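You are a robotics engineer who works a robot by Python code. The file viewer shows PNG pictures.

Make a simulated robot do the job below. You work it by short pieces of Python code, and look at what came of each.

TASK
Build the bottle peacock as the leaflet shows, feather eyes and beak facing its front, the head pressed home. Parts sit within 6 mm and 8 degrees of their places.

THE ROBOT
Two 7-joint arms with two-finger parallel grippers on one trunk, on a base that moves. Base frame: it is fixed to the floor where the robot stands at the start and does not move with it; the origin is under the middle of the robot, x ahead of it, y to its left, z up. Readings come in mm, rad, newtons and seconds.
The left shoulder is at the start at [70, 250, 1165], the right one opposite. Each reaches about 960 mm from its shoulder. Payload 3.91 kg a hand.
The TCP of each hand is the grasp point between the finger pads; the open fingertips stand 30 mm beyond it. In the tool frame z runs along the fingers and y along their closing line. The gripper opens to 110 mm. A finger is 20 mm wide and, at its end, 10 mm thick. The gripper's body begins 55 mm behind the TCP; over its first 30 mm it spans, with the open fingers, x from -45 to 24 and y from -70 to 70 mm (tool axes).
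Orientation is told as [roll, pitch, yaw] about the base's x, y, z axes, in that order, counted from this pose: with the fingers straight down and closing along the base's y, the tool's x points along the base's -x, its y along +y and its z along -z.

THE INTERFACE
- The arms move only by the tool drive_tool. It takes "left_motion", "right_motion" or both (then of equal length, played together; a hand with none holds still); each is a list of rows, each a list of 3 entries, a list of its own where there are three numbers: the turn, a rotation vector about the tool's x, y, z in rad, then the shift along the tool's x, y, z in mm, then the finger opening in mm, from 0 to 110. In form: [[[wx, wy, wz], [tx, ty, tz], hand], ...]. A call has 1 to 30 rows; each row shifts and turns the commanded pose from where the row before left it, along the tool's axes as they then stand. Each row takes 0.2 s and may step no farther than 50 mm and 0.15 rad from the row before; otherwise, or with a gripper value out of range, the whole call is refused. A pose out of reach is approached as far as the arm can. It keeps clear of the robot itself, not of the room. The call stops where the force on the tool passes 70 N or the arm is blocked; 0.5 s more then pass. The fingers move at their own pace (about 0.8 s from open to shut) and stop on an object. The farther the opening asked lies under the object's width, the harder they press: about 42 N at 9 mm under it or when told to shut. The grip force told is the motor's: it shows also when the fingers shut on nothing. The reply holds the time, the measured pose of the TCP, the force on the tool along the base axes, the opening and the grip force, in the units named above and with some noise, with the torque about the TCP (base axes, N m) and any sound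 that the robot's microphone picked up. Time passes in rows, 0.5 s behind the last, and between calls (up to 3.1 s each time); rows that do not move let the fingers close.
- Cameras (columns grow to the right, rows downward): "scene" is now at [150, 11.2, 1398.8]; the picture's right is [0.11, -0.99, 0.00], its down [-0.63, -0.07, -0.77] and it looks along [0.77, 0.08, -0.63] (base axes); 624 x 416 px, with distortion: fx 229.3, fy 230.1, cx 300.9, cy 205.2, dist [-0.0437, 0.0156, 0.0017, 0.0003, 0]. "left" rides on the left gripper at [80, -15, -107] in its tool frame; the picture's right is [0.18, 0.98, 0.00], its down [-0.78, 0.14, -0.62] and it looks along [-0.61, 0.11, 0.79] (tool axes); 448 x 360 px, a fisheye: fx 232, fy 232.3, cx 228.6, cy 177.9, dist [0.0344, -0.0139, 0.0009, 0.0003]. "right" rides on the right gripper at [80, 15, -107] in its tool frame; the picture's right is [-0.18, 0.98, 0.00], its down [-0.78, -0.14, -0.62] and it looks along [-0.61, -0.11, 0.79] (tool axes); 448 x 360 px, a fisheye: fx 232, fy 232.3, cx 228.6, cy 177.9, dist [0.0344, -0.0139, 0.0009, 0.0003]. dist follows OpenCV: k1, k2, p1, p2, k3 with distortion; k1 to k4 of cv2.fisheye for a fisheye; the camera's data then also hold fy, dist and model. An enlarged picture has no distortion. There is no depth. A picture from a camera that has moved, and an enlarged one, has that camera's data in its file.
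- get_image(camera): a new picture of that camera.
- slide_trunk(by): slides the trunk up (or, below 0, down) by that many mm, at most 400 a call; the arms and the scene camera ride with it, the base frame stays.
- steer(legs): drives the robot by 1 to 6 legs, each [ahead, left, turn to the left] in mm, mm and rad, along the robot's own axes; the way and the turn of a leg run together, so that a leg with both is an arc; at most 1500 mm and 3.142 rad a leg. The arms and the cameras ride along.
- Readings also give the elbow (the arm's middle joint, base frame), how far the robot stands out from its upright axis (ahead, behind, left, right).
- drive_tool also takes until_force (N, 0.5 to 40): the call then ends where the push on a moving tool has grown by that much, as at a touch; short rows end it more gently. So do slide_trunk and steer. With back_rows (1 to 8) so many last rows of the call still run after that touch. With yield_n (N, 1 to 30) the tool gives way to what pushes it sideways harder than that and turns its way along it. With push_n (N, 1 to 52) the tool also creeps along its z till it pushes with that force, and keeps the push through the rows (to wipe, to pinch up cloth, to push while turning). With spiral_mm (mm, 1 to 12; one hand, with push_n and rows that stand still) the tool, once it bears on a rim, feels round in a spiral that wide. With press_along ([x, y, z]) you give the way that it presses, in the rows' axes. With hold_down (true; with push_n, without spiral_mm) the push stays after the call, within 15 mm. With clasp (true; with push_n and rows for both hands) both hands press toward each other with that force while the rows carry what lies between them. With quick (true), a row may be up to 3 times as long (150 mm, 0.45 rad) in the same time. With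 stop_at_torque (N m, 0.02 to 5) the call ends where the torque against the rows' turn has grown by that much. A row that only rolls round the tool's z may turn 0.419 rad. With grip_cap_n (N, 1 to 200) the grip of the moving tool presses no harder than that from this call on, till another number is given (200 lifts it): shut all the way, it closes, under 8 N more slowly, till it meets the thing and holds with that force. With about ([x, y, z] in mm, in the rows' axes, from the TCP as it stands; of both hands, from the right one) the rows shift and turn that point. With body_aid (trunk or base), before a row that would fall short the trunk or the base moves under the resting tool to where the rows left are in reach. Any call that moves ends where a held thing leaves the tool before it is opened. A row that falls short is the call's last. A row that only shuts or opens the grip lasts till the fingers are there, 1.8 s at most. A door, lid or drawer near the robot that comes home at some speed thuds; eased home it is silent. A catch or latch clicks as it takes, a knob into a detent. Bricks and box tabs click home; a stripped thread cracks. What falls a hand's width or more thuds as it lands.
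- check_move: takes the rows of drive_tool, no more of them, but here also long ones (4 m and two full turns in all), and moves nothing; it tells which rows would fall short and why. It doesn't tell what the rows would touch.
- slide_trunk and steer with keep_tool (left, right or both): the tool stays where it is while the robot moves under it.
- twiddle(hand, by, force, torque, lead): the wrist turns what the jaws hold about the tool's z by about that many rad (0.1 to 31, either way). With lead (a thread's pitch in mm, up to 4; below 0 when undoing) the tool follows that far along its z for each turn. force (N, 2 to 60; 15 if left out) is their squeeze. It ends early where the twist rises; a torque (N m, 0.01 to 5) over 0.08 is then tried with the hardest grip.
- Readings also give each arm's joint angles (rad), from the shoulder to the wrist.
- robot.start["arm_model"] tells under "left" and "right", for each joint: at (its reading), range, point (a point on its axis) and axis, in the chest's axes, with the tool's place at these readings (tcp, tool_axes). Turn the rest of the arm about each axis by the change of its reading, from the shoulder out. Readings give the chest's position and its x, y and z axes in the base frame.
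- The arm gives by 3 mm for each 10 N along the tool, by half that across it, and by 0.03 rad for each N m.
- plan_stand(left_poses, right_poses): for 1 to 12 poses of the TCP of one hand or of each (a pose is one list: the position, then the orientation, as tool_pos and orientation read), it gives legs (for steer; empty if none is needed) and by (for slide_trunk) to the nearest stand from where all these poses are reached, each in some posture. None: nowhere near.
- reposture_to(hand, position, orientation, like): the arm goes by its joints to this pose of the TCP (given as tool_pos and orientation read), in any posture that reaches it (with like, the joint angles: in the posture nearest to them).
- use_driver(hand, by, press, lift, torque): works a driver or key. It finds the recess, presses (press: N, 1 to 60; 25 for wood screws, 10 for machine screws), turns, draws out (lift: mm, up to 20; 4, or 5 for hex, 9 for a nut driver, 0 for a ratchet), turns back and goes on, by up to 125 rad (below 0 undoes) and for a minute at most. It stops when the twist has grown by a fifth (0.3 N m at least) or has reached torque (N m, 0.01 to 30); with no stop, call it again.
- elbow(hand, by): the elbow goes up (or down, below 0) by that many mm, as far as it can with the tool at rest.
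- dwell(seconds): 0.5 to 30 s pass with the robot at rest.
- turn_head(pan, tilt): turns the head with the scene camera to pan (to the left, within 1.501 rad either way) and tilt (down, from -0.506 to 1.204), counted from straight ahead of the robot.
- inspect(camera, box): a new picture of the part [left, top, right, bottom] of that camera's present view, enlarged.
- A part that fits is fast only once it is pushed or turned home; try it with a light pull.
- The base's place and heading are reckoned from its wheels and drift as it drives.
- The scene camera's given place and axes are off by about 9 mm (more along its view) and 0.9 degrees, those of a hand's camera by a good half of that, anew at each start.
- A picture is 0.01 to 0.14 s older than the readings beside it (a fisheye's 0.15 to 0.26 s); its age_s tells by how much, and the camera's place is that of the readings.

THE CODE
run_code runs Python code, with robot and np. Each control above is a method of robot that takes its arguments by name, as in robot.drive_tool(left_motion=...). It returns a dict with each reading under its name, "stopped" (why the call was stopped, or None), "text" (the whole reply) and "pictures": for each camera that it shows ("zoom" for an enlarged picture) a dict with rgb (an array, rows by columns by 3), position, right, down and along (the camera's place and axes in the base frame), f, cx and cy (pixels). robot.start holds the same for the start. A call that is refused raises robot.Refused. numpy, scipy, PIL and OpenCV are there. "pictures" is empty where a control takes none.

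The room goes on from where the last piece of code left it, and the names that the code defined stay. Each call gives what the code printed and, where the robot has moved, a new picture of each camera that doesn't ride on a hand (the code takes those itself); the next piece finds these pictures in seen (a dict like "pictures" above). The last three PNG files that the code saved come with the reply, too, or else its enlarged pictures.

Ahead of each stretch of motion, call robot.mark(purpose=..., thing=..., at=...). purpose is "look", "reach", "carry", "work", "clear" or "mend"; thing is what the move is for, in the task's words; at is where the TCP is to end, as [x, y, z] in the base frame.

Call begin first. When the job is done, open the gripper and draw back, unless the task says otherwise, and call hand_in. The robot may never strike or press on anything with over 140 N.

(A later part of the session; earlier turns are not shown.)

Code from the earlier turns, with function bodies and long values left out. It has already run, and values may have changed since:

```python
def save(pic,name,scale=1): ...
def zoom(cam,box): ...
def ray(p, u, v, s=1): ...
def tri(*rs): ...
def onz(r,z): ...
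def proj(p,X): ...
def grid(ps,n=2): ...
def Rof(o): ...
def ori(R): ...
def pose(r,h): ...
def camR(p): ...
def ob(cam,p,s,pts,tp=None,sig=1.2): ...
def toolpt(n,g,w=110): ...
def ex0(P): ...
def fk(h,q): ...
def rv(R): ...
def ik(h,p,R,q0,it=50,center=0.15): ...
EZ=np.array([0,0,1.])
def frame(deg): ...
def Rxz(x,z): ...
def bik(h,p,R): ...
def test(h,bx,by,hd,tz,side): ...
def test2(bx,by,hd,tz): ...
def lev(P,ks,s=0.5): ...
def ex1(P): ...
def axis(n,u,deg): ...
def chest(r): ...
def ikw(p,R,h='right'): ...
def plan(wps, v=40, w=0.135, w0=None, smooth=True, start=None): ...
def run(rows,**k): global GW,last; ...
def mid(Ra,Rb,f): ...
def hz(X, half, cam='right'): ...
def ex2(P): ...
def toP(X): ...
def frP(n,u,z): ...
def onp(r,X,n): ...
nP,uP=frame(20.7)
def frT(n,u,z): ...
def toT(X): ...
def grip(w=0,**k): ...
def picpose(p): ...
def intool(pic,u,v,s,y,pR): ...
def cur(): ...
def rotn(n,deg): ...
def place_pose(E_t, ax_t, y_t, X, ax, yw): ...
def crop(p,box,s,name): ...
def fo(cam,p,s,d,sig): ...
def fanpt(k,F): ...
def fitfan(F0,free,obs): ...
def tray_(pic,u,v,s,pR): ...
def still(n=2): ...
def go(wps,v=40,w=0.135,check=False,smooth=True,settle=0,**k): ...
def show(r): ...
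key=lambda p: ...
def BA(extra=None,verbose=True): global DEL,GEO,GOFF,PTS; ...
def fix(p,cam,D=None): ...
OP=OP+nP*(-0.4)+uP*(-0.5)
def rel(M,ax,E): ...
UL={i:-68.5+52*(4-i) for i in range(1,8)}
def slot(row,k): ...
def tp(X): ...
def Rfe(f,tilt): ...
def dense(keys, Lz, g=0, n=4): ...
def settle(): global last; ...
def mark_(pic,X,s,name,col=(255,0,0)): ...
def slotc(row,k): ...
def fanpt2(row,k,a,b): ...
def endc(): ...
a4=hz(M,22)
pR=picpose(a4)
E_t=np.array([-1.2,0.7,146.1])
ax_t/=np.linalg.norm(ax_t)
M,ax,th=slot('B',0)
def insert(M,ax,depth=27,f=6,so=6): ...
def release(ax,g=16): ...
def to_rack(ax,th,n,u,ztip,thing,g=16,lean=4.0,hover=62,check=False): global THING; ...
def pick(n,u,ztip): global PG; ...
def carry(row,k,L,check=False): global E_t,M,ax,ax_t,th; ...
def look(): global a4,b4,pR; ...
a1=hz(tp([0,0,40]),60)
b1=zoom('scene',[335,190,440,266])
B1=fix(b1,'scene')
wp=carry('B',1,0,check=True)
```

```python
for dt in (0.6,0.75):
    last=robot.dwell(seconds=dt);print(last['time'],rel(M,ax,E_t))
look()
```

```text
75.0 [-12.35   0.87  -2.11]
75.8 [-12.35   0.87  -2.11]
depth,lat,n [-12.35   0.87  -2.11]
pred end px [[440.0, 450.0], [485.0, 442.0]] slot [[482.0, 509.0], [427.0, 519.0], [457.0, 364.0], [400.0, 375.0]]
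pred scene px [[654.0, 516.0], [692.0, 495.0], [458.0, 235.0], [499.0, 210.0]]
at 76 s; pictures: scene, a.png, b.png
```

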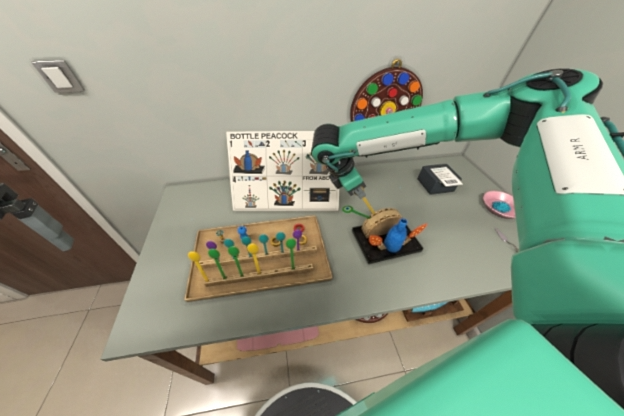

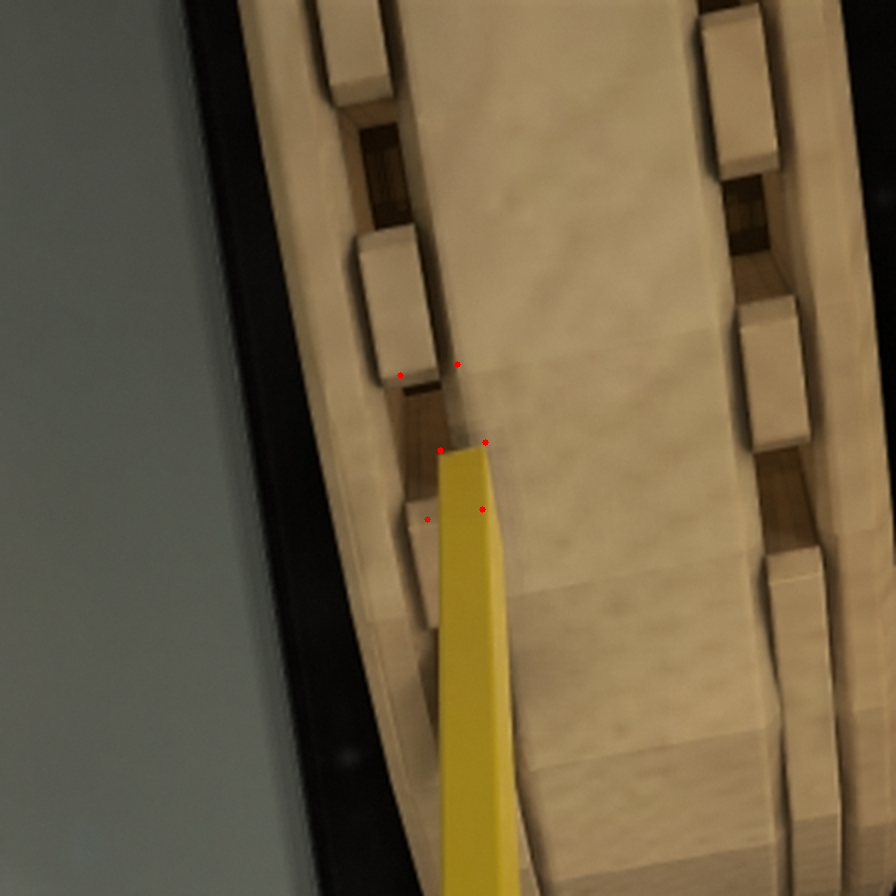

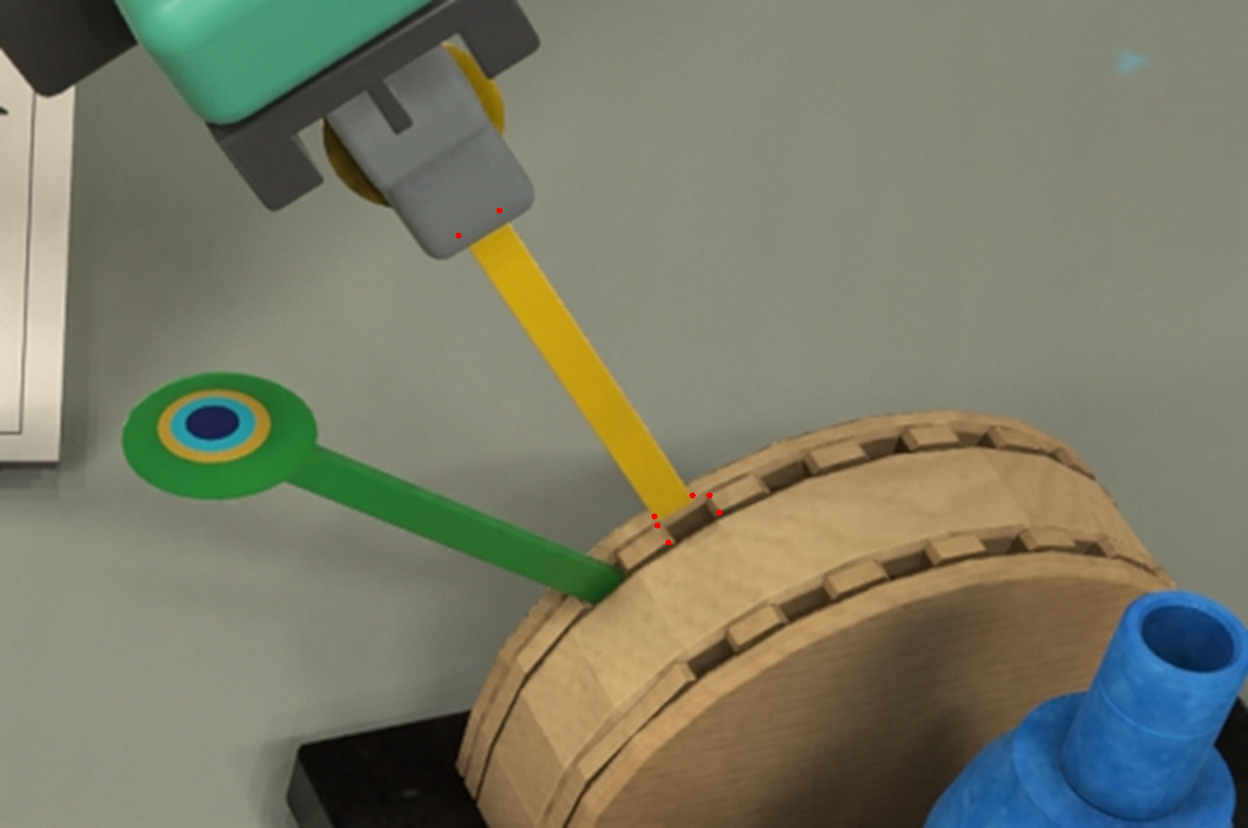

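```python
def upd(end,sl,which=(2,3)):
    # end: two px of the stem's end; sl: px of slot corners (order as printed)
    global E_t,Mo,ax_t
    A=fix(a4,'right')
    if end is not None:
        e=np.mean([onp(tray_(A,*uv,2,pR),np.array([0,0,E_t[2]]),EZ) for uv in end],0)
        E_t=np.array([e[0]-4.1,e[1],E_t[2]])
    rk=[(r,k) for r in 'BF' for k in range(7 if r=='B' else 6) if np.linalg.norm(slot(r,k)[0]-M)<1][0]
    c=slotc(*rk)
    d=np.mean([onp(ray(A,*uv,2),M,ax)-c[i] for uv,i in zip(sl,which)],0)
    Mo=M+d;print('E',E_t,'slot shift',toP(OP+d),'rel',rel(Mo,ax,E_t))
def near(so=3.5):
    p1,Rt=place_pose(E_t,ax_t,[0,1,0],Mo+ax*so,ax,-nP)
    go([(p1,Rt,0)],v=4,smooth=False,settle=1);look()
upd([(438,455),(485,447)],[(436,366),(380,376),(408,520)],(2,3,1))
near()
```

```text
E [ -0.63   0.66 145.73] slot shift [ 1.55 -0.15  0.1 ] rel [-12.36   1.39  -3.52]
t 76.6 p [819.3, -168.2, 1002.4] F [0.8, -0.1, 0.6] T [0.0, 0.01, 0.0] w 4.3 g 41.9 q [ 1.85  0.87 -2.1   1.85 -1.74  1.74  2.69]
  rows 4 err [ 0.65 -0.4  -0.7 ] [ 0.23  0.13 -0.11]
depth,lat,n [-2.59  0.36  1.77]
pred end px [[394.0, 408.0], [438.0, 399.0]] slot [[488.0, 505.0], [431.0, 515.0], [463.0, 357.0], [405.0, 368.0]]
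pred scene px [[663.0, 524.0], [701.0, 502.0], [471.0, 246.0], [512.0, 221.0]]
at 77 s; pictures: scene, a.png, b.png
```

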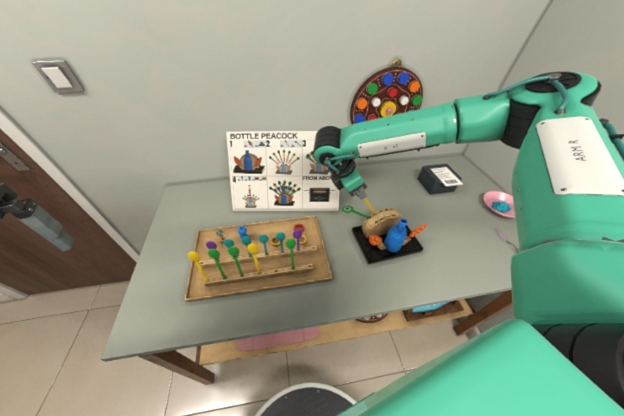

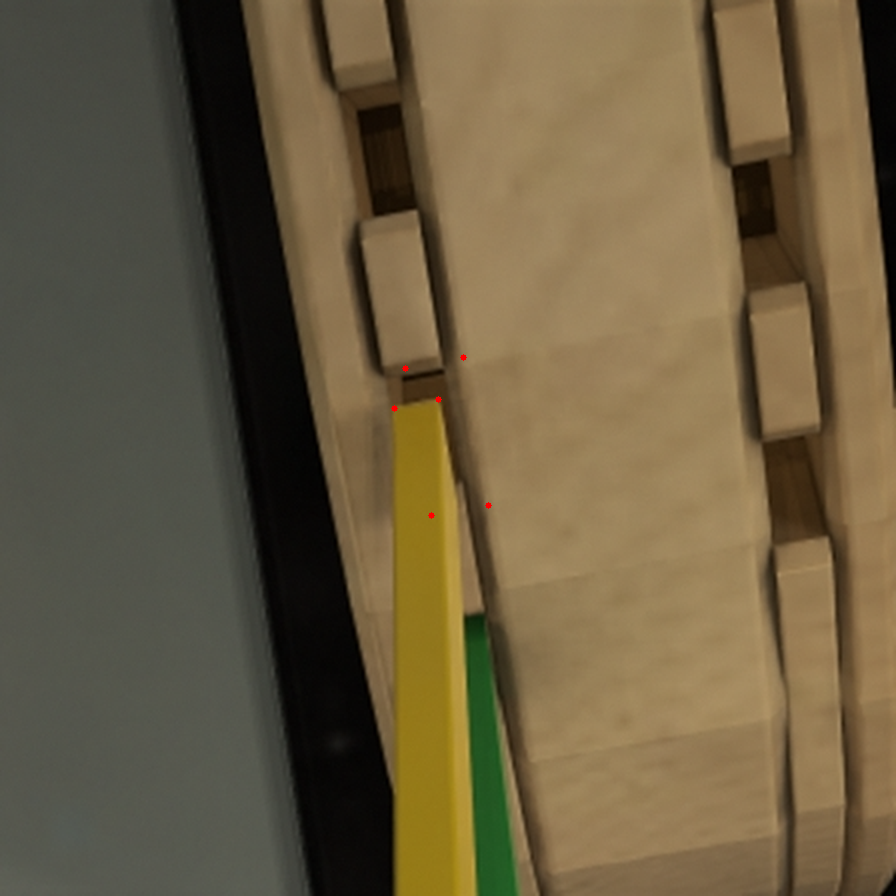

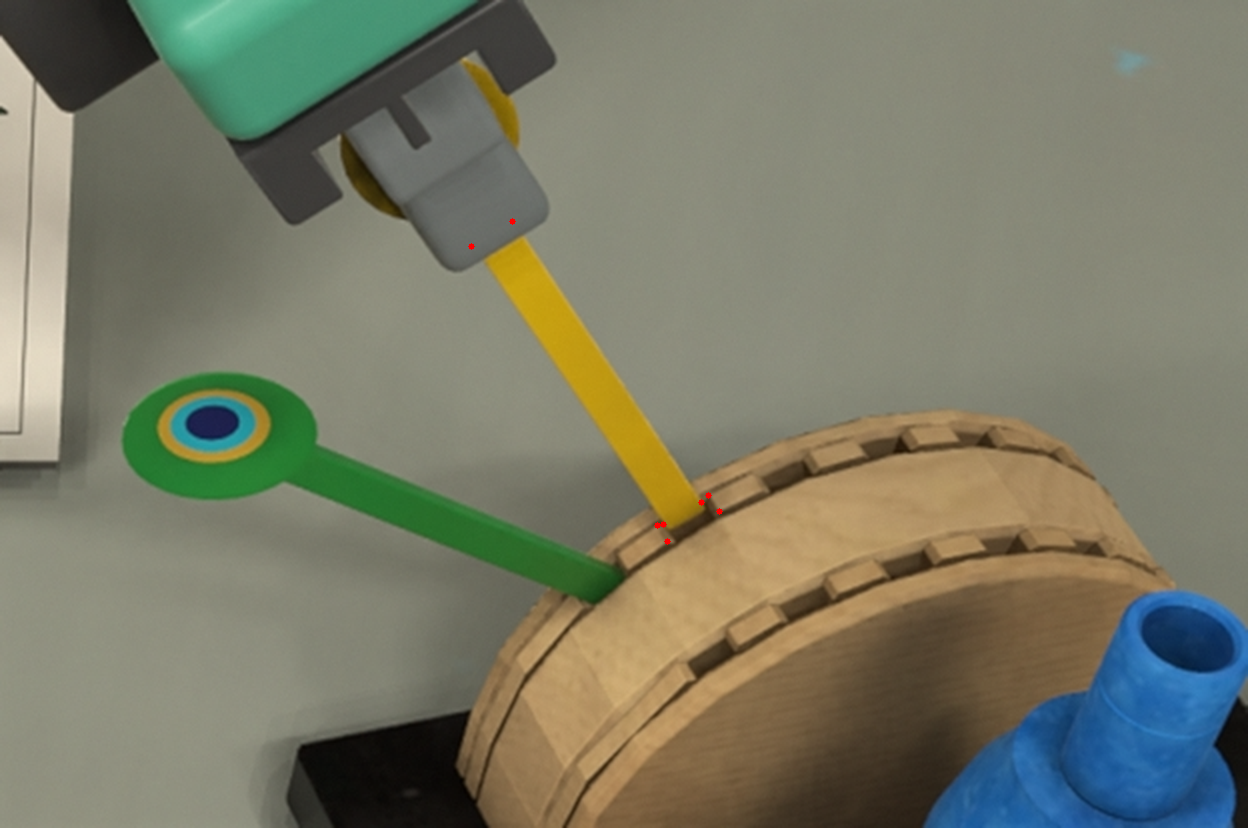

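```python
def ins(f=6):
    p1,Rt=place_pose(E_t,ax_t,[0,1,0],Mo-ax*1,ax,-nP)
    go([(p1,Rt,0,3),(p1-ax*20,Rt,0,5),(p1-ax*29,Rt,0,2.6)],until_force=f,smooth=False)
    d=rel(Mo,ax,E_t);print('depth,lat,n',d);return d[0]
upd(None,[(440,357),(382,367)])
d=ins()
def nxt(n,u,ztip,thing,row,k):
    release(ax);to_rack(ax,th,n,u,ztip,thing)
    if last['stopped']: return
    pick(n,u,ztip)
    if not 3.8<last['right_width']<5.5: print('odd width');return
    carry(row,k,0)
if 23<d<28.5: nxt(630.3,UL[6],901.5,'green feather','B',2)
```

```text
E [ -0.63   0.66 145.73] slot shift [ 1.7  -0.29  0.19] rel [-2.59  0.72  0.07]
t 78.7 p [824.9, -183.5, 978.3] F [-1.8, 2.4, 2.9] T [0.18, 0.02, 0.03] w 4.3 g 42.2 q [ 1.83  0.89 -2.15  1.84 -1.78  1.68  2.68]
  rows 9 err [-0.72  1.27  2.78] [ 0.1   0.16 -0.03]
depth,lat,n [26.87  0.06 -0.5 ]
t 80.2 p [824.9, -183.5, 978.6] F [-0.5, -0.2, 0.3] T [0.03, -0.03, 0.0] w 15.8 g 0.1 q [ 1.83  0.89 -2.14  1.84 -1.77  1.68  2.68]
t 85.6 p [656.1, 5.7, 987.8] F [1.0, 0.5, 0.2] T [0.01, 0.0, -0.02] w 39.5 g 0.1 q [ 1.73  0.7  -1.89  2.05 -1.56  1.34  0.02]
  rows 25 err [-1.64 -2.81 -6.89] [-0.61 -0.3  -0.18]
t 86.7 p [658.3, 8.3, 932.8] F [-0.2, 0.5, -0.6] T [0.0, 0.04, 0.02] w 37.6 g 0.1 q [ 1.65  0.68 -1.94  2.01 -1.66  1.25  0.01]
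  rows 5 err [0.71 1.06 0.06] [0.15 0.14 0.22]
t 88.2 p [653.3, 7.4, 933.1] F [-1.5, -0.1, 2.1] T [-0.02, 0.11, -0.01] w 4.5 g 42.1 q [ 1.65  0.68 -1.94  2.02 -1.66  1.25  0.03]
grip at [ 629.87 -173.09  932.26]
rows 27
t 94.1 p [836.7, -219.4, 1041.6] F [0.5, -0.5, 0.4] T [-0.01, 0.01, 0.02] w 4.5 g 42.4 q [ 1.98  1.11 -2.09  1.87 -1.63  1.61  2.46]
  rows 27 err [0.44 0.37 1.48] [-0.21  0.05 -0.11]
settled after 1
depth,lat,n [-15.5   -0.61   0.17]
pred end px [[409.0, 448.0], [454.0, 440.0]] slot [[481.0, 508.0], [426.0, 518.0], [457.0, 365.0], [401.0, 376.0]]
pred scene px [[613.0, 513.0], [654.0, 498.0], [588.0, 136.0], [634.0, 118.0]]
at 95 s; pictures: scene, a.png, b.png
```

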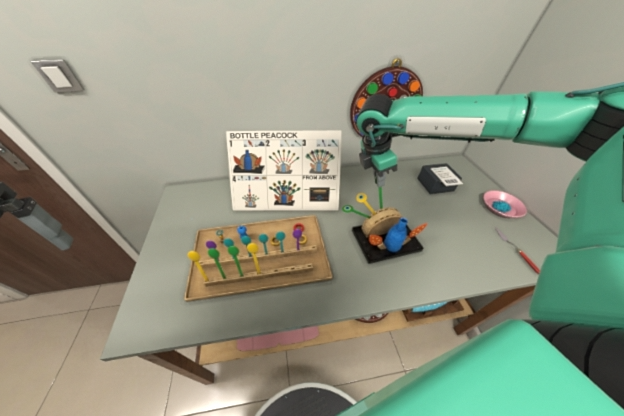

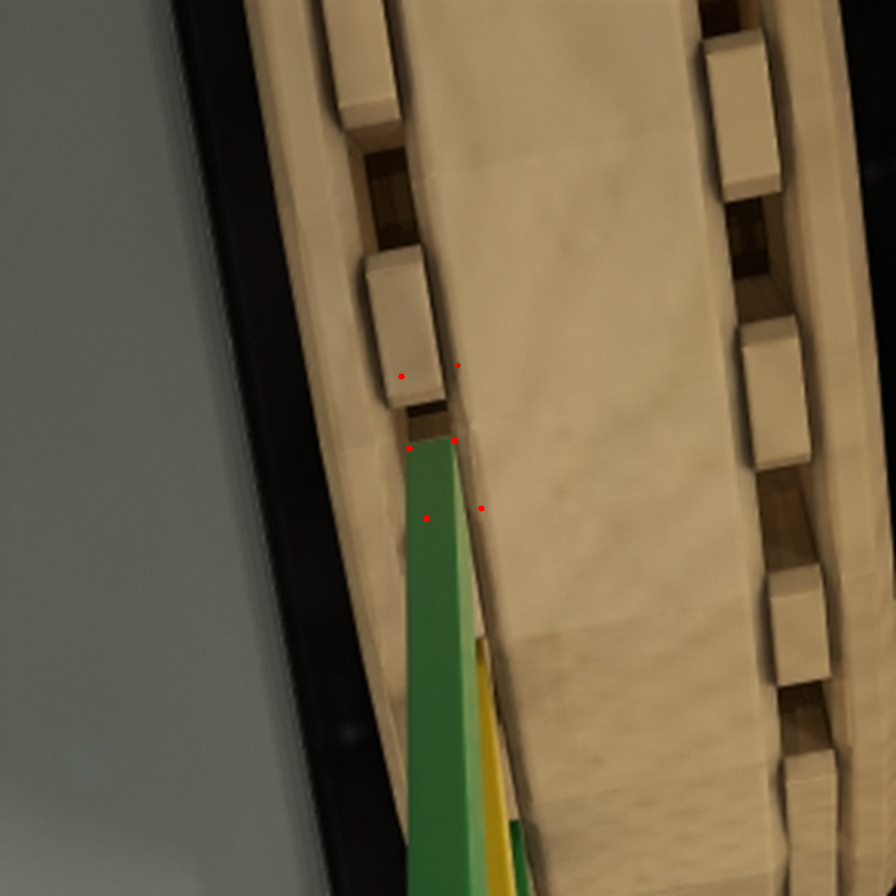

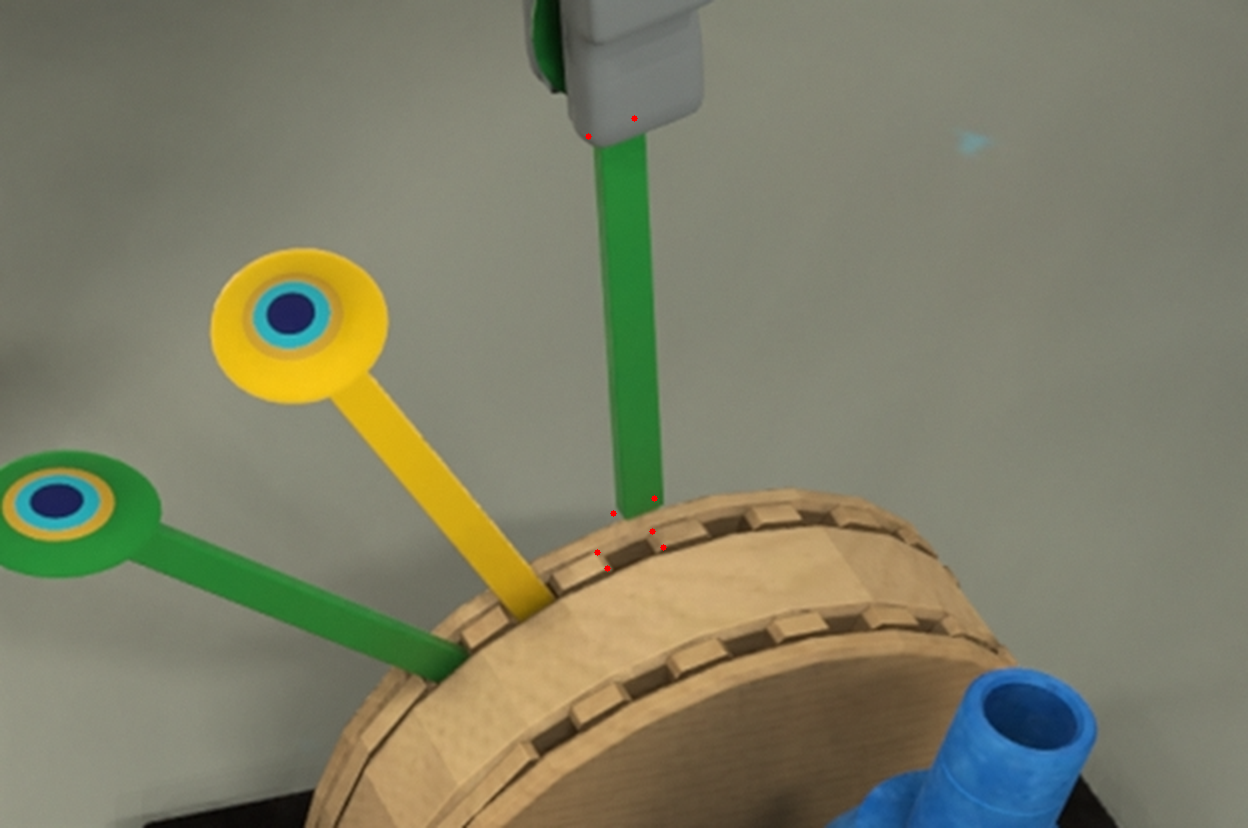

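```python
upd([(406,442),(453,435)],[(444,385),(387,394)])
near()
```

```text
E [  0.13   0.73 146.66] slot shift [ 1.3   1.19 -0.36] rel [-15.5   -2.28  -1.06]
t 95.7 p [839.6, -220.7, 1028.4] F [0.5, 0.1, 0.3] T [0.0, 0.01, 0.01] w 4.5 g 41.6 q [ 1.96  1.11 -2.09  1.86 -1.64  1.59  2.46]
  rows 5 err [ 0.1  -1.19 -0.86] [-0.19  0.09 -0.09]
depth,lat,n [-2.35  0.02  0.54]
pred end px [[408.0, 393.0], [453.0, 384.0]] slot [[487.0, 499.0], [430.0, 509.0], [463.0, 350.0], [404.0, 362.0]]
pred scene px [[611.0, 554.0], [651.0, 538.0], [587.0, 187.0], [631.0, 169.0]]
at 96 s; pictures: scene, a.png, b.png
```

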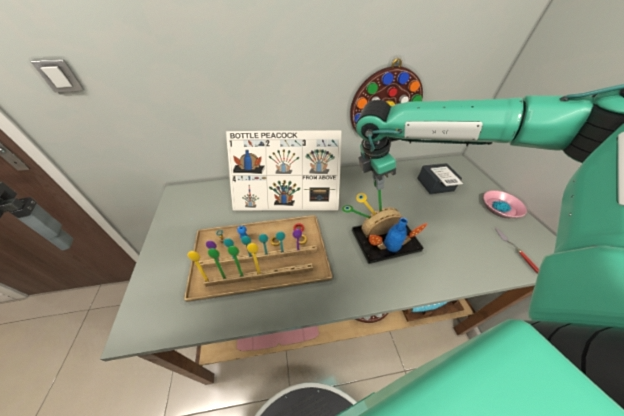

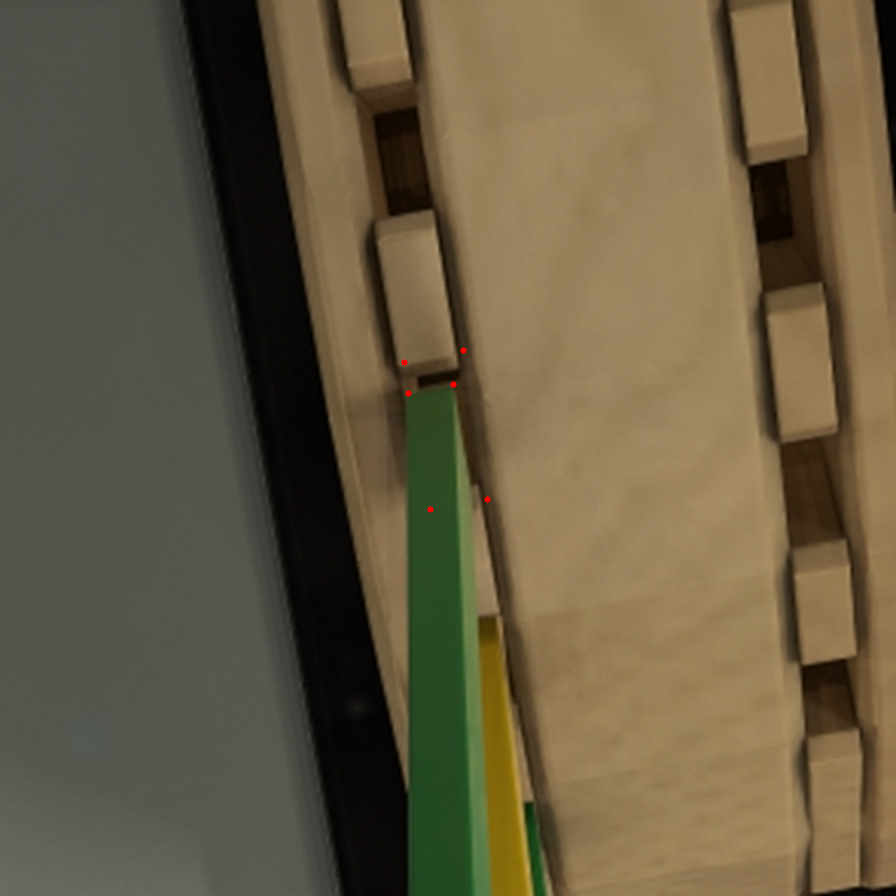

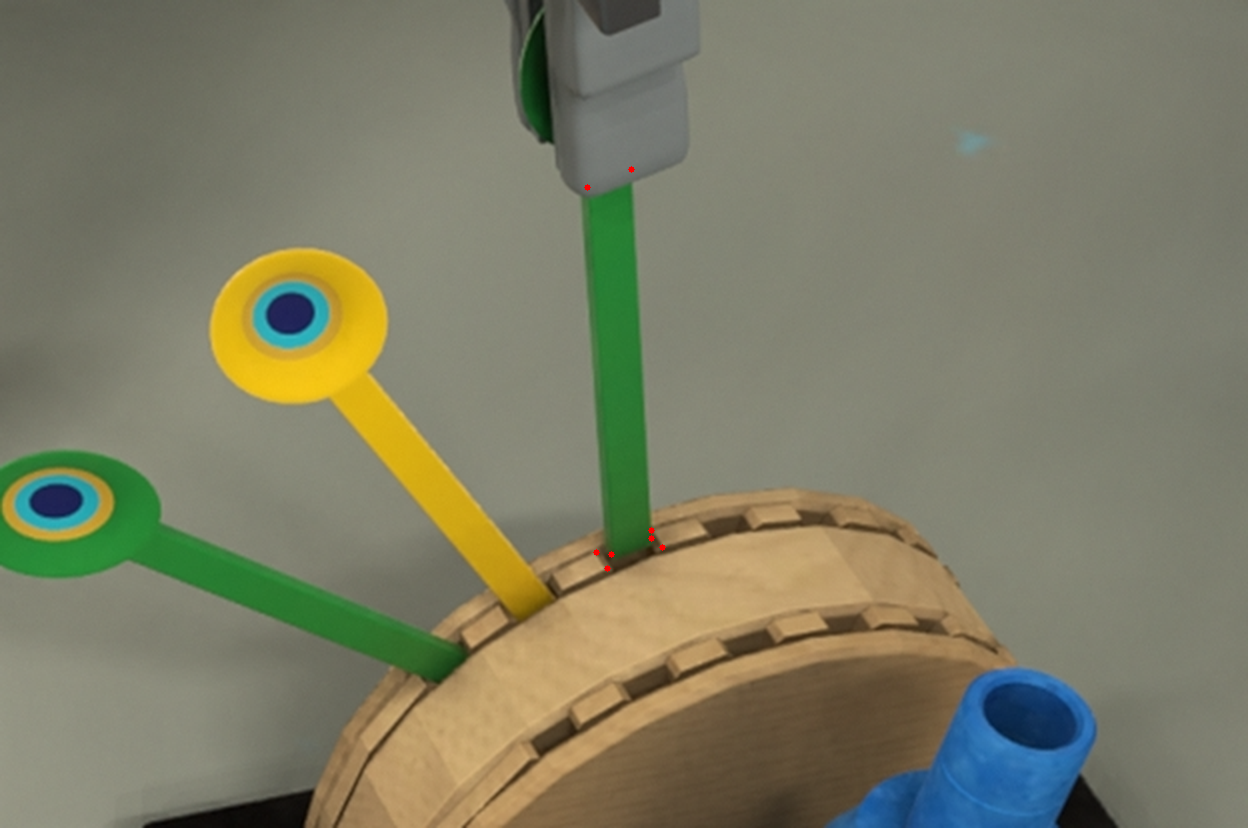

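```python
upd(None,[(457,356),(399,366)])
d=ins()
if 23<d<28.5: nxt(630.3,UL[4],901.5,'yellow feather','B',3)
```

```text
E [  0.13   0.73 146.66] slot shift [ 0.47  0.27 -0.08] rel [-2.35 -0.25  0.07]
t 98.2 p [841.5, -228.4, 1001.8] F [-1.5, -0.1, 0.5] T [-0.06, -0.06, 0.02] w 4.5 g 41.6 q [ 1.92  1.12 -2.11  1.86 -1.68  1.53  2.46]
  >> ["stopped in row 9 (right hand): the force on the tool changed by as much as was asked; the commanded pose now lies on the row's line, as far along as t"]
  rows 9 err [-0.27  1.59  4.56] [ 0.16  0.15 -0.08]
depth,lat,n [25.18  0.73  0.04]
t 98.7 p [840.7, -227.8, 1000.7] F [0.2, -0.5, -0.1] T [0.02, -0.01, -0.02] w 15.4 g 0.1 q [ 1.91  1.13 -2.11  1.86 -1.69  1.53  2.46]
t 104.7 p [626.9, 108.6, 996.7] F [-0.6, 0.2, -0.2] T [-0.02, 0.0, -0.02] w 40.3 g 0.1 q [ 1.71  0.43 -1.84  1.86 -1.5   1.33  0.08]
  rows 25 err [-2.39 -1.46  3.31] [-0.4   0.39  0.08]
t 106.1 p [628.7, 110.0, 931.3] F [-0.2, -0.5, 0.5] T [-0.01, -0.02, 0.02] w 37.5 g 0.0 q [ 1.63  0.41 -1.92  1.83 -1.61  1.24  0.1 ]
  rows 6 err [-0.9   2.96 -1.77] [ 0.42 -0.13  0.03]
t 107.3 p [626.2, 106.4, 932.6] F [0.0, -0.5, 0.1] T [-0.01, 0.02, -0.01] w 4.3 g 41.9 q [ 1.63  0.41 -1.92  1.83 -1.6   1.25  0.11]
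grip at [630.36 -68.86 932.02]
rows 27
t 113.8 p [861.3, -280.3, 1047.7] F [-0.4, -0.3, 0.6] T [0.0, 0.0, 0.0] w 4.3 g 41.5 q [ 1.99  1.33 -2.03  1.78 -1.48  1.5   2.17]
  rows 27 err [ 1.34 -0.57 -1.57] [ 0.14  0.03 -0.19]
settled after 1
depth,lat,n [-12.45  -0.7    1.17]
pred end px [[395.0, 433.0], [439.0, 424.0]] slot [[480.0, 503.0], [425.0, 513.0], [456.0, 359.0], [400.0, 370.0]]
pred scene px [[569.0, 524.0], [608.0, 516.0], [728.0, 101.0], [770.0, 94.0]]
at 114 s; pictures: scene, a.png, b.png
```

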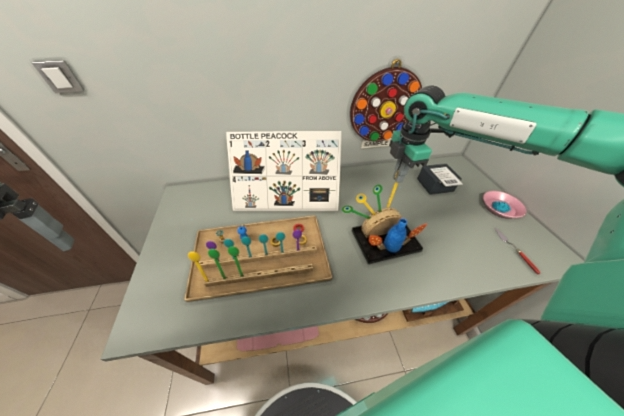

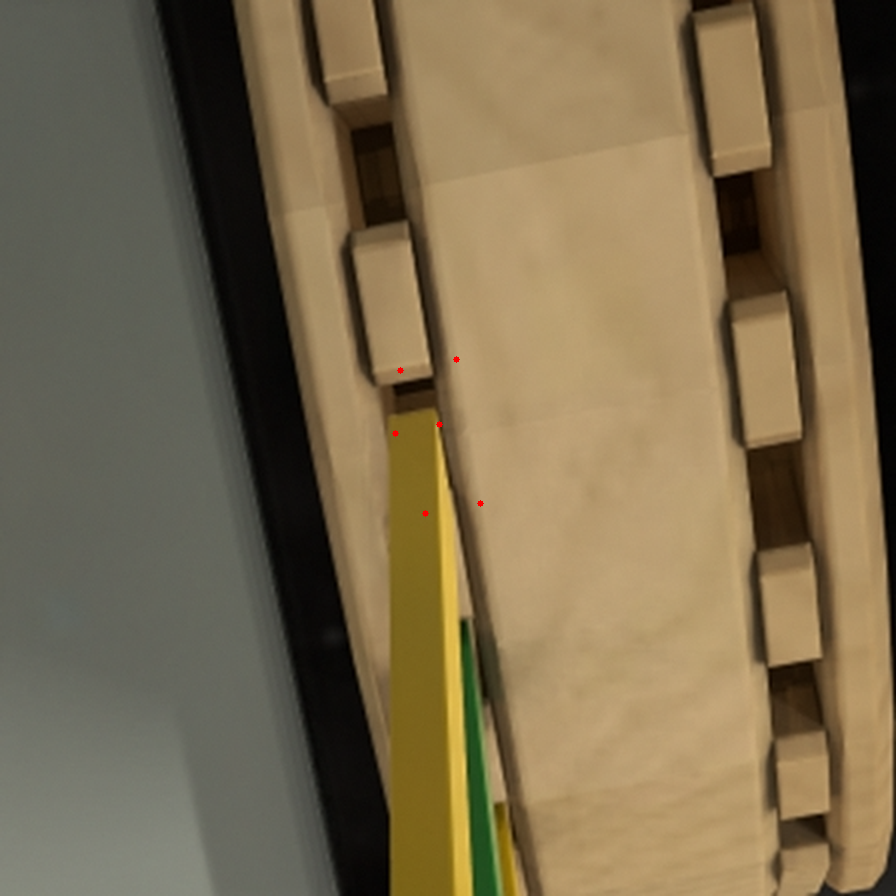

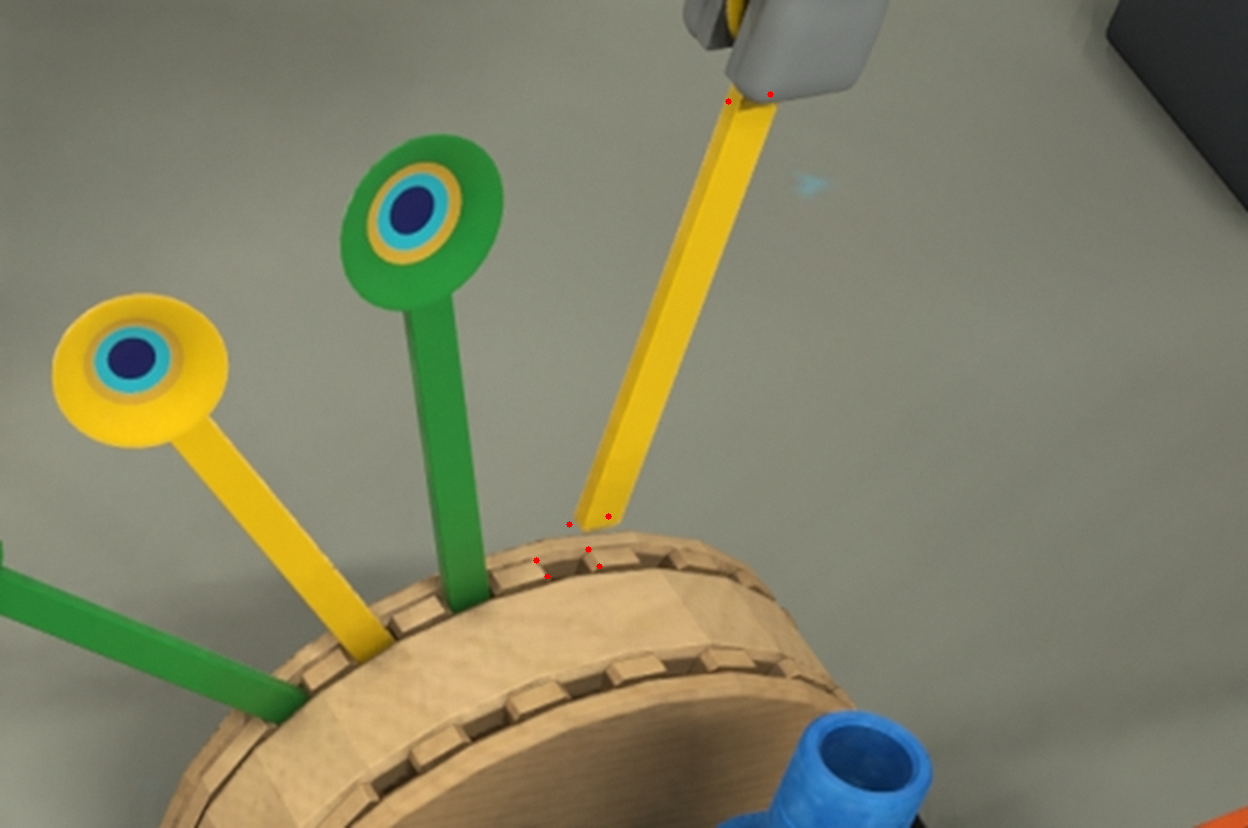

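```python
upd([(389,416),(435,409)],[(429,363),(373,373)])
near()
```

```text
E [  0.94   0.65 146.42] slot shift [ 2.11 -0.1   0.  ] rel [-12.45  -1.84  -0.79]
t 115.2 p [860.5, -279.6, 1038.9] F [0.4, 0.0, 0.1] T [0.0, 0.02, 0.0] w 4.3 g 42.3 q [ 1.97  1.33 -2.03  1.78 -1.49  1.48  2.17]
  rows 4 err [ 0.25 -1.83 -0.14] [ 0.15  0.13 -0.13]
depth,lat,n [-3.35 -1.43  1.53]
pred end px [[390.0, 384.0], [434.0, 375.0]] slot [[484.0, 502.0], [428.0, 513.0], [460.0, 355.0], [402.0, 366.0]]
pred scene px [[560.0, 554.0], [598.0, 547.0], [715.0, 139.0], [758.0, 131.0]]
at 115 s; pictures: scene, a.png, b.png
```

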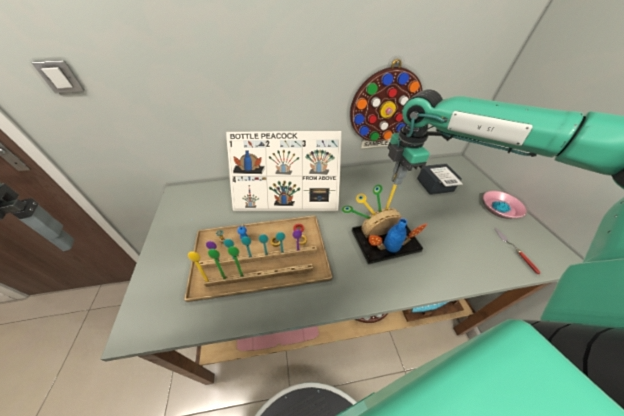

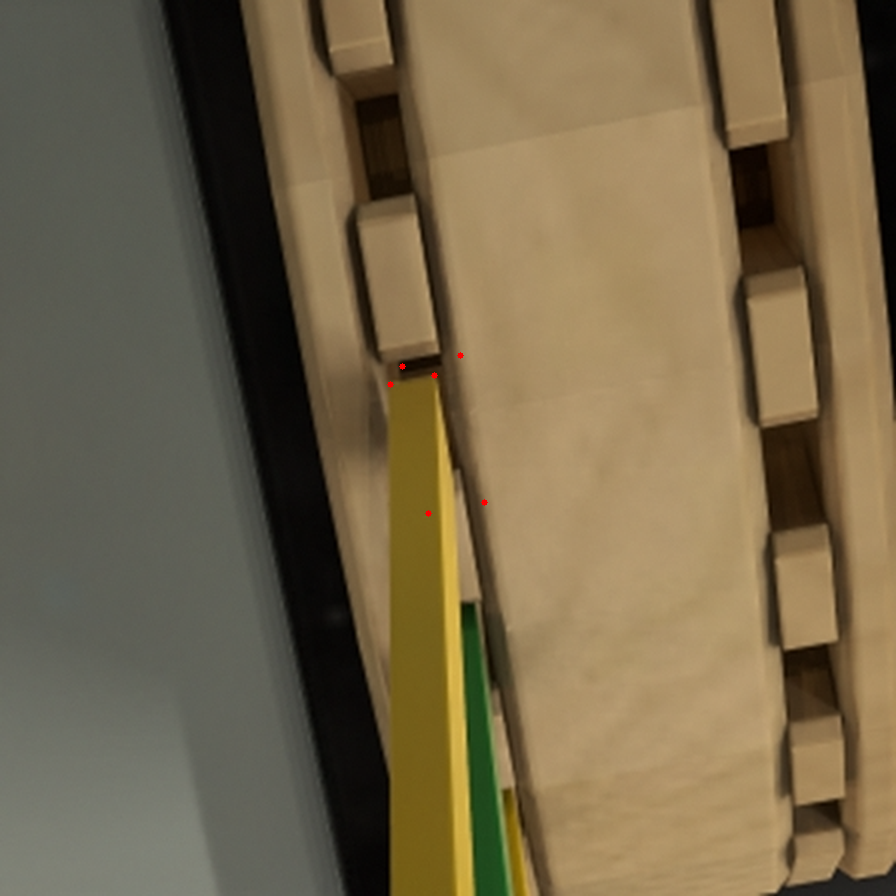

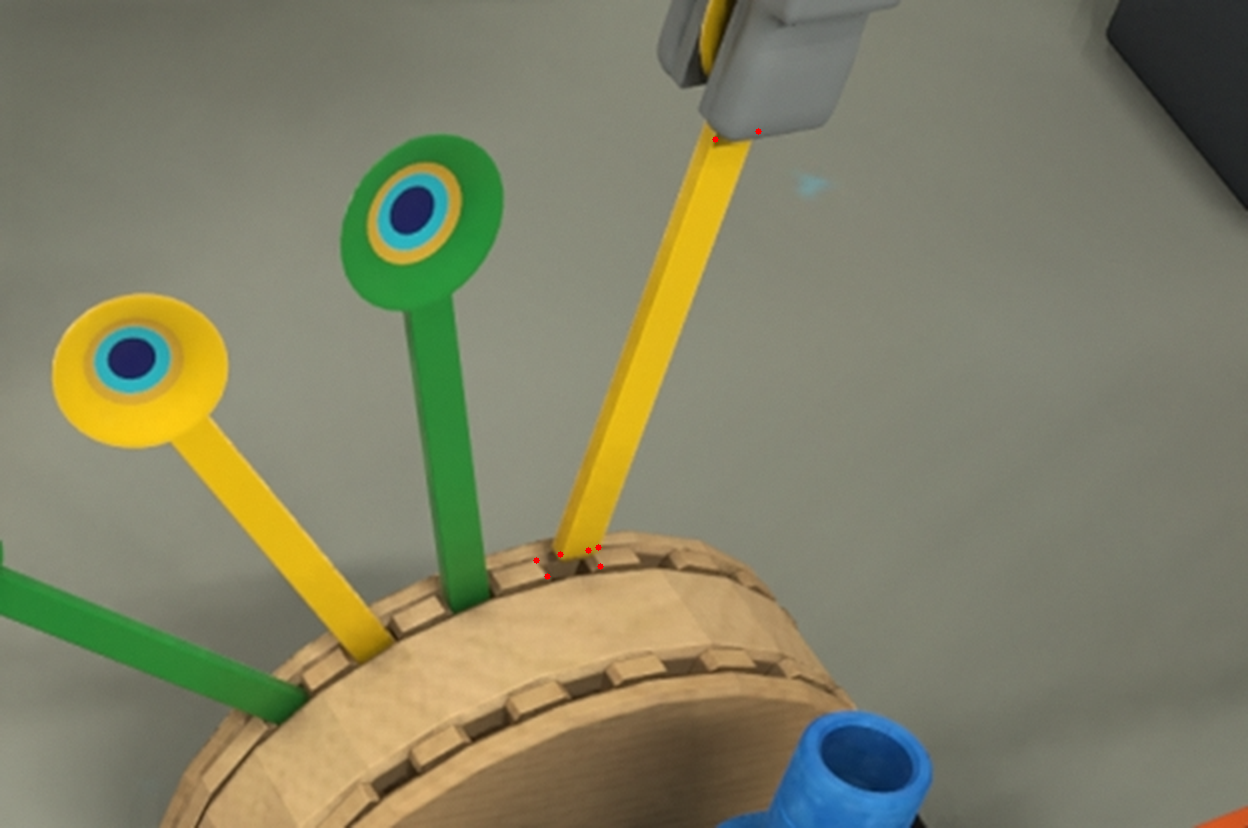

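```python
upd(None,[(436,339),(378,349)])
d=ins()
if 23<d<28.5: nxt(630.3,UL[3],901.5,'green feather','B',4)
```

```text
E [  0.94   0.65 146.42] slot shift [ 1.57 -1.5   0.  ] rel [-3.35  0.07 -0.05]
t 117.6 p [860.1, -279.0, 1009.2] F [-0.7, 0.2, 0.1] T [0.08, 0.07, 0.0] w 4.3 g 41.8 q [ 1.92  1.32 -2.04  1.78 -1.52  1.42  2.17]
  >> ["stopped in row 9 (right hand): the force on the tool changed by as much as was asked; the commanded pose now lies on the row's line, as far along as t"]
  rows 9 err [-1.33  1.2   4.06] [-0.14 -0.22  0.39]
depth,lat,n [25.93  1.05 -0.41]
t 118.2 p [859.9, -279.8, 1009.9] F [-0.9, -0.5, 0.2] T [-0.02, -0.02, 0.01] w 15.5 g 0.2 q [ 1.92  1.32 -2.04  1.78 -1.52  1.42  2.17]
t 123.9 p [613.6, 160.6, 992.3] F [-0.9, -0.3, 0.3] T [0.0, 0.04, -0.02] w 40.0 g 0.1 q [ 1.7   0.29 -1.84  1.73 -1.48  1.33  0.1 ]
  rows 26 err [-1.72  2.89 -2.34] [-0.45 -0.17 -0.42]
t 125.9 p [613.8, 156.7, 932.4] F [-0.6, 0.7, -0.4] T [0.01, 0.01, 0.01] w 38.3 g 0.1 q [ 1.62  0.29 -1.89  1.72 -1.57  1.26  0.1 ]
  rows 5 err [-1.5  -1.84  1.11] [0.12 0.1  0.3 ]
t 127.3 p [612.1, 158.1, 931.3] F [-1.7, -0.9, 0.7] T [-0.04, 0.16, -0.01] w 4.3 g 41.6 q [ 1.62  0.29 -1.89  1.71 -1.57  1.26  0.1 ]
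grip at [631.39 -17.84 931.58]
rows 28
t 133.8 p [887.3, -340.5, 1037.0] F [0.5, 0.8, -1.0] T [0.04, -0.03, 0.02] w 4.3 g 41.7 q [ 1.89  1.46 -1.95  1.59 -1.25  1.43  1.84]
  rows 28 err [ 2.48  1.   -2.19] [ 0.27 -0.14  0.24]
settled after 1
depth,lat,n [-11.93  -0.04   2.96]
pred end px [[378.0, 435.0], [423.0, 426.0]] slot [[485.0, 495.0], [429.0, 505.0], [462.0, 350.0], [405.0, 360.0]]
pred scene px [[527.0, 512.0], [560.0, 513.0], [839.0, 90.0], [874.0, 94.0]]
at 134 s; pictures: scene, a.png, b.png
```

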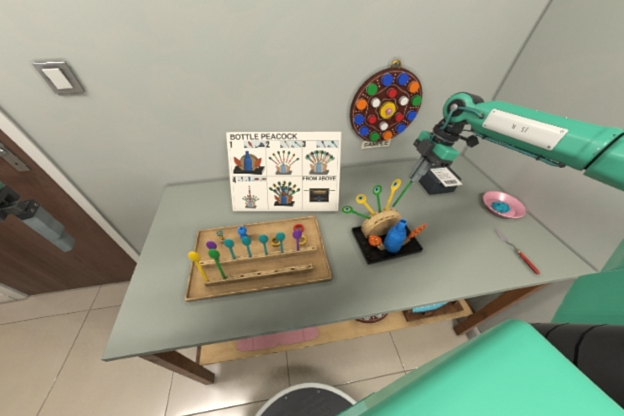

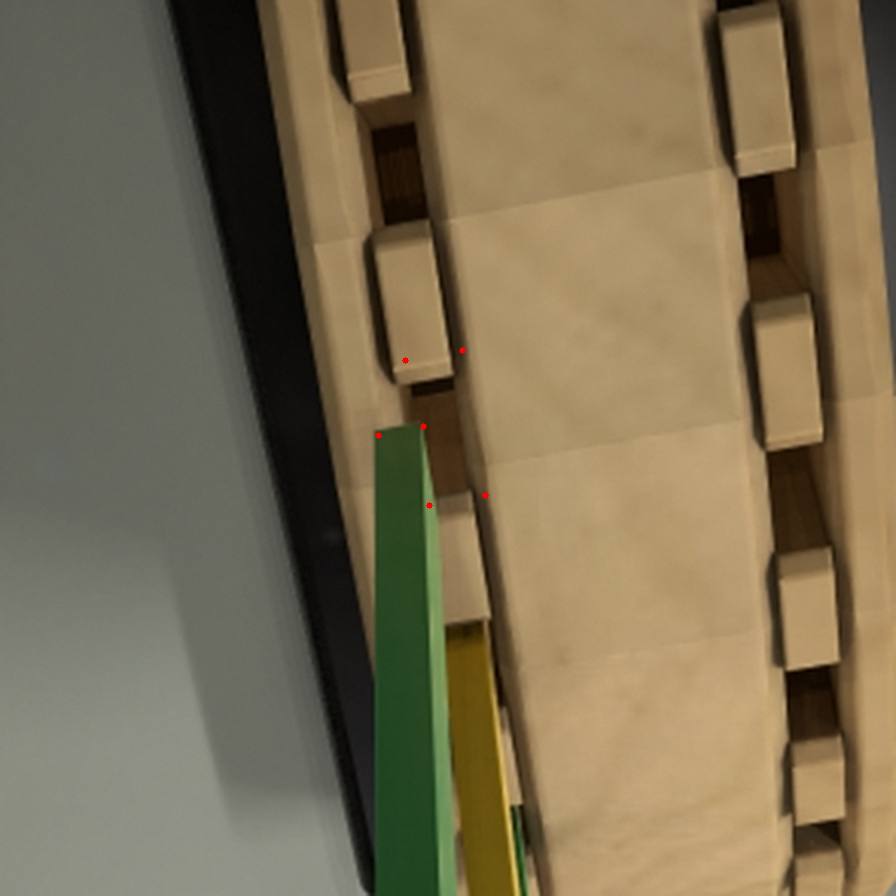

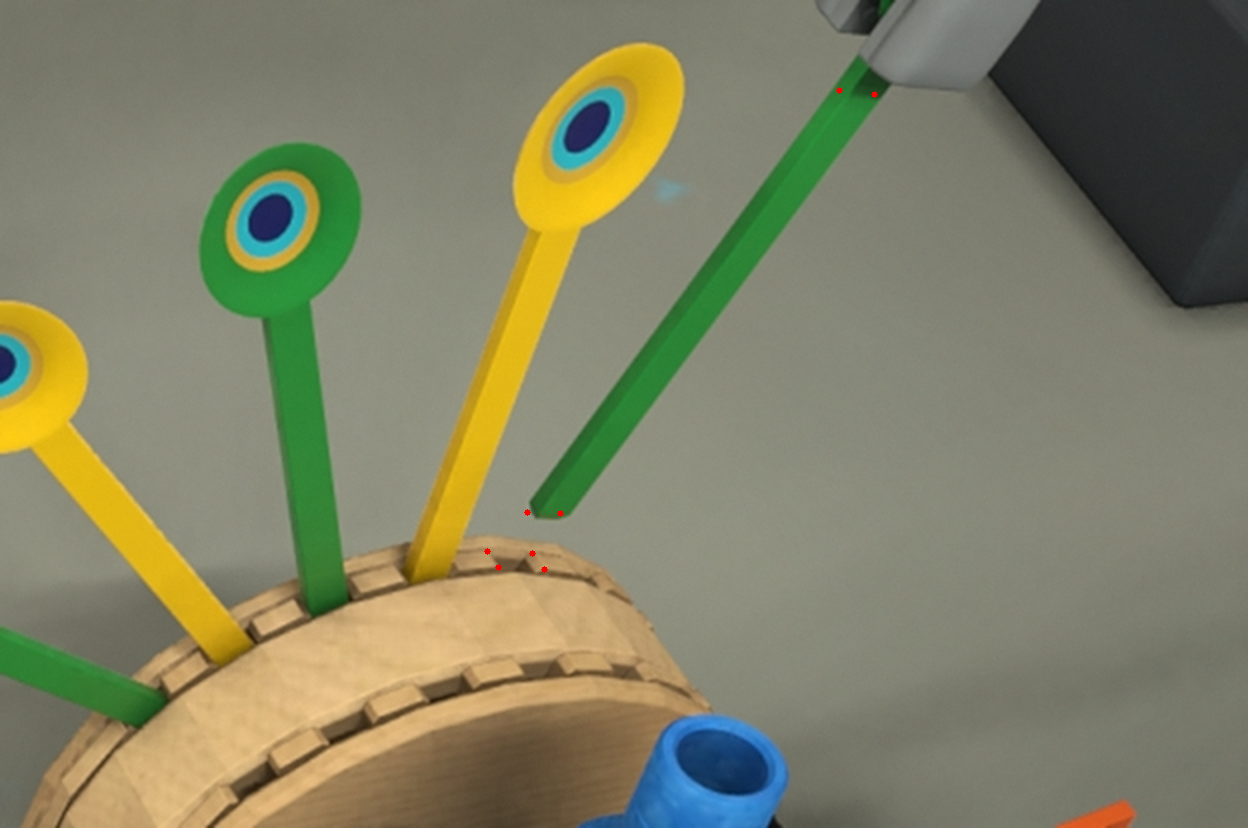

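```python
upd([(375,431),(421,423)],[(450,362),(394,371)])
near()
```

```text
E [ -0.01   0.66 145.98] slot shift [1.04 0.67 0.2 ] rel [-11.93  -1.03   2.06]
t 135.8 p [881.5, -339.5, 1029.7] F [0.2, 0.0, 0.0] T [0.03, 0.0, -0.01] w 4.3 g 42.1 q [ 1.88  1.46 -1.95  1.61 -1.26  1.41  1.85]
  rows 4 err [-0.59 -0.46  0.12] [ 0.27 -0.06 -0.4 ]
depth,lat,n [-3.68  1.1   0.98]
pred end px [[408.0, 415.0], [452.0, 406.0]] slot [[490.0, 500.0], [433.0, 511.0], [465.0, 351.0], [407.0, 363.0]]
pred scene px [[506.0, 549.0], [539.0, 550.0], [815.0, 134.0], [850.0, 137.0]]
at 136 s; pictures: scene, a.png, b.png
```

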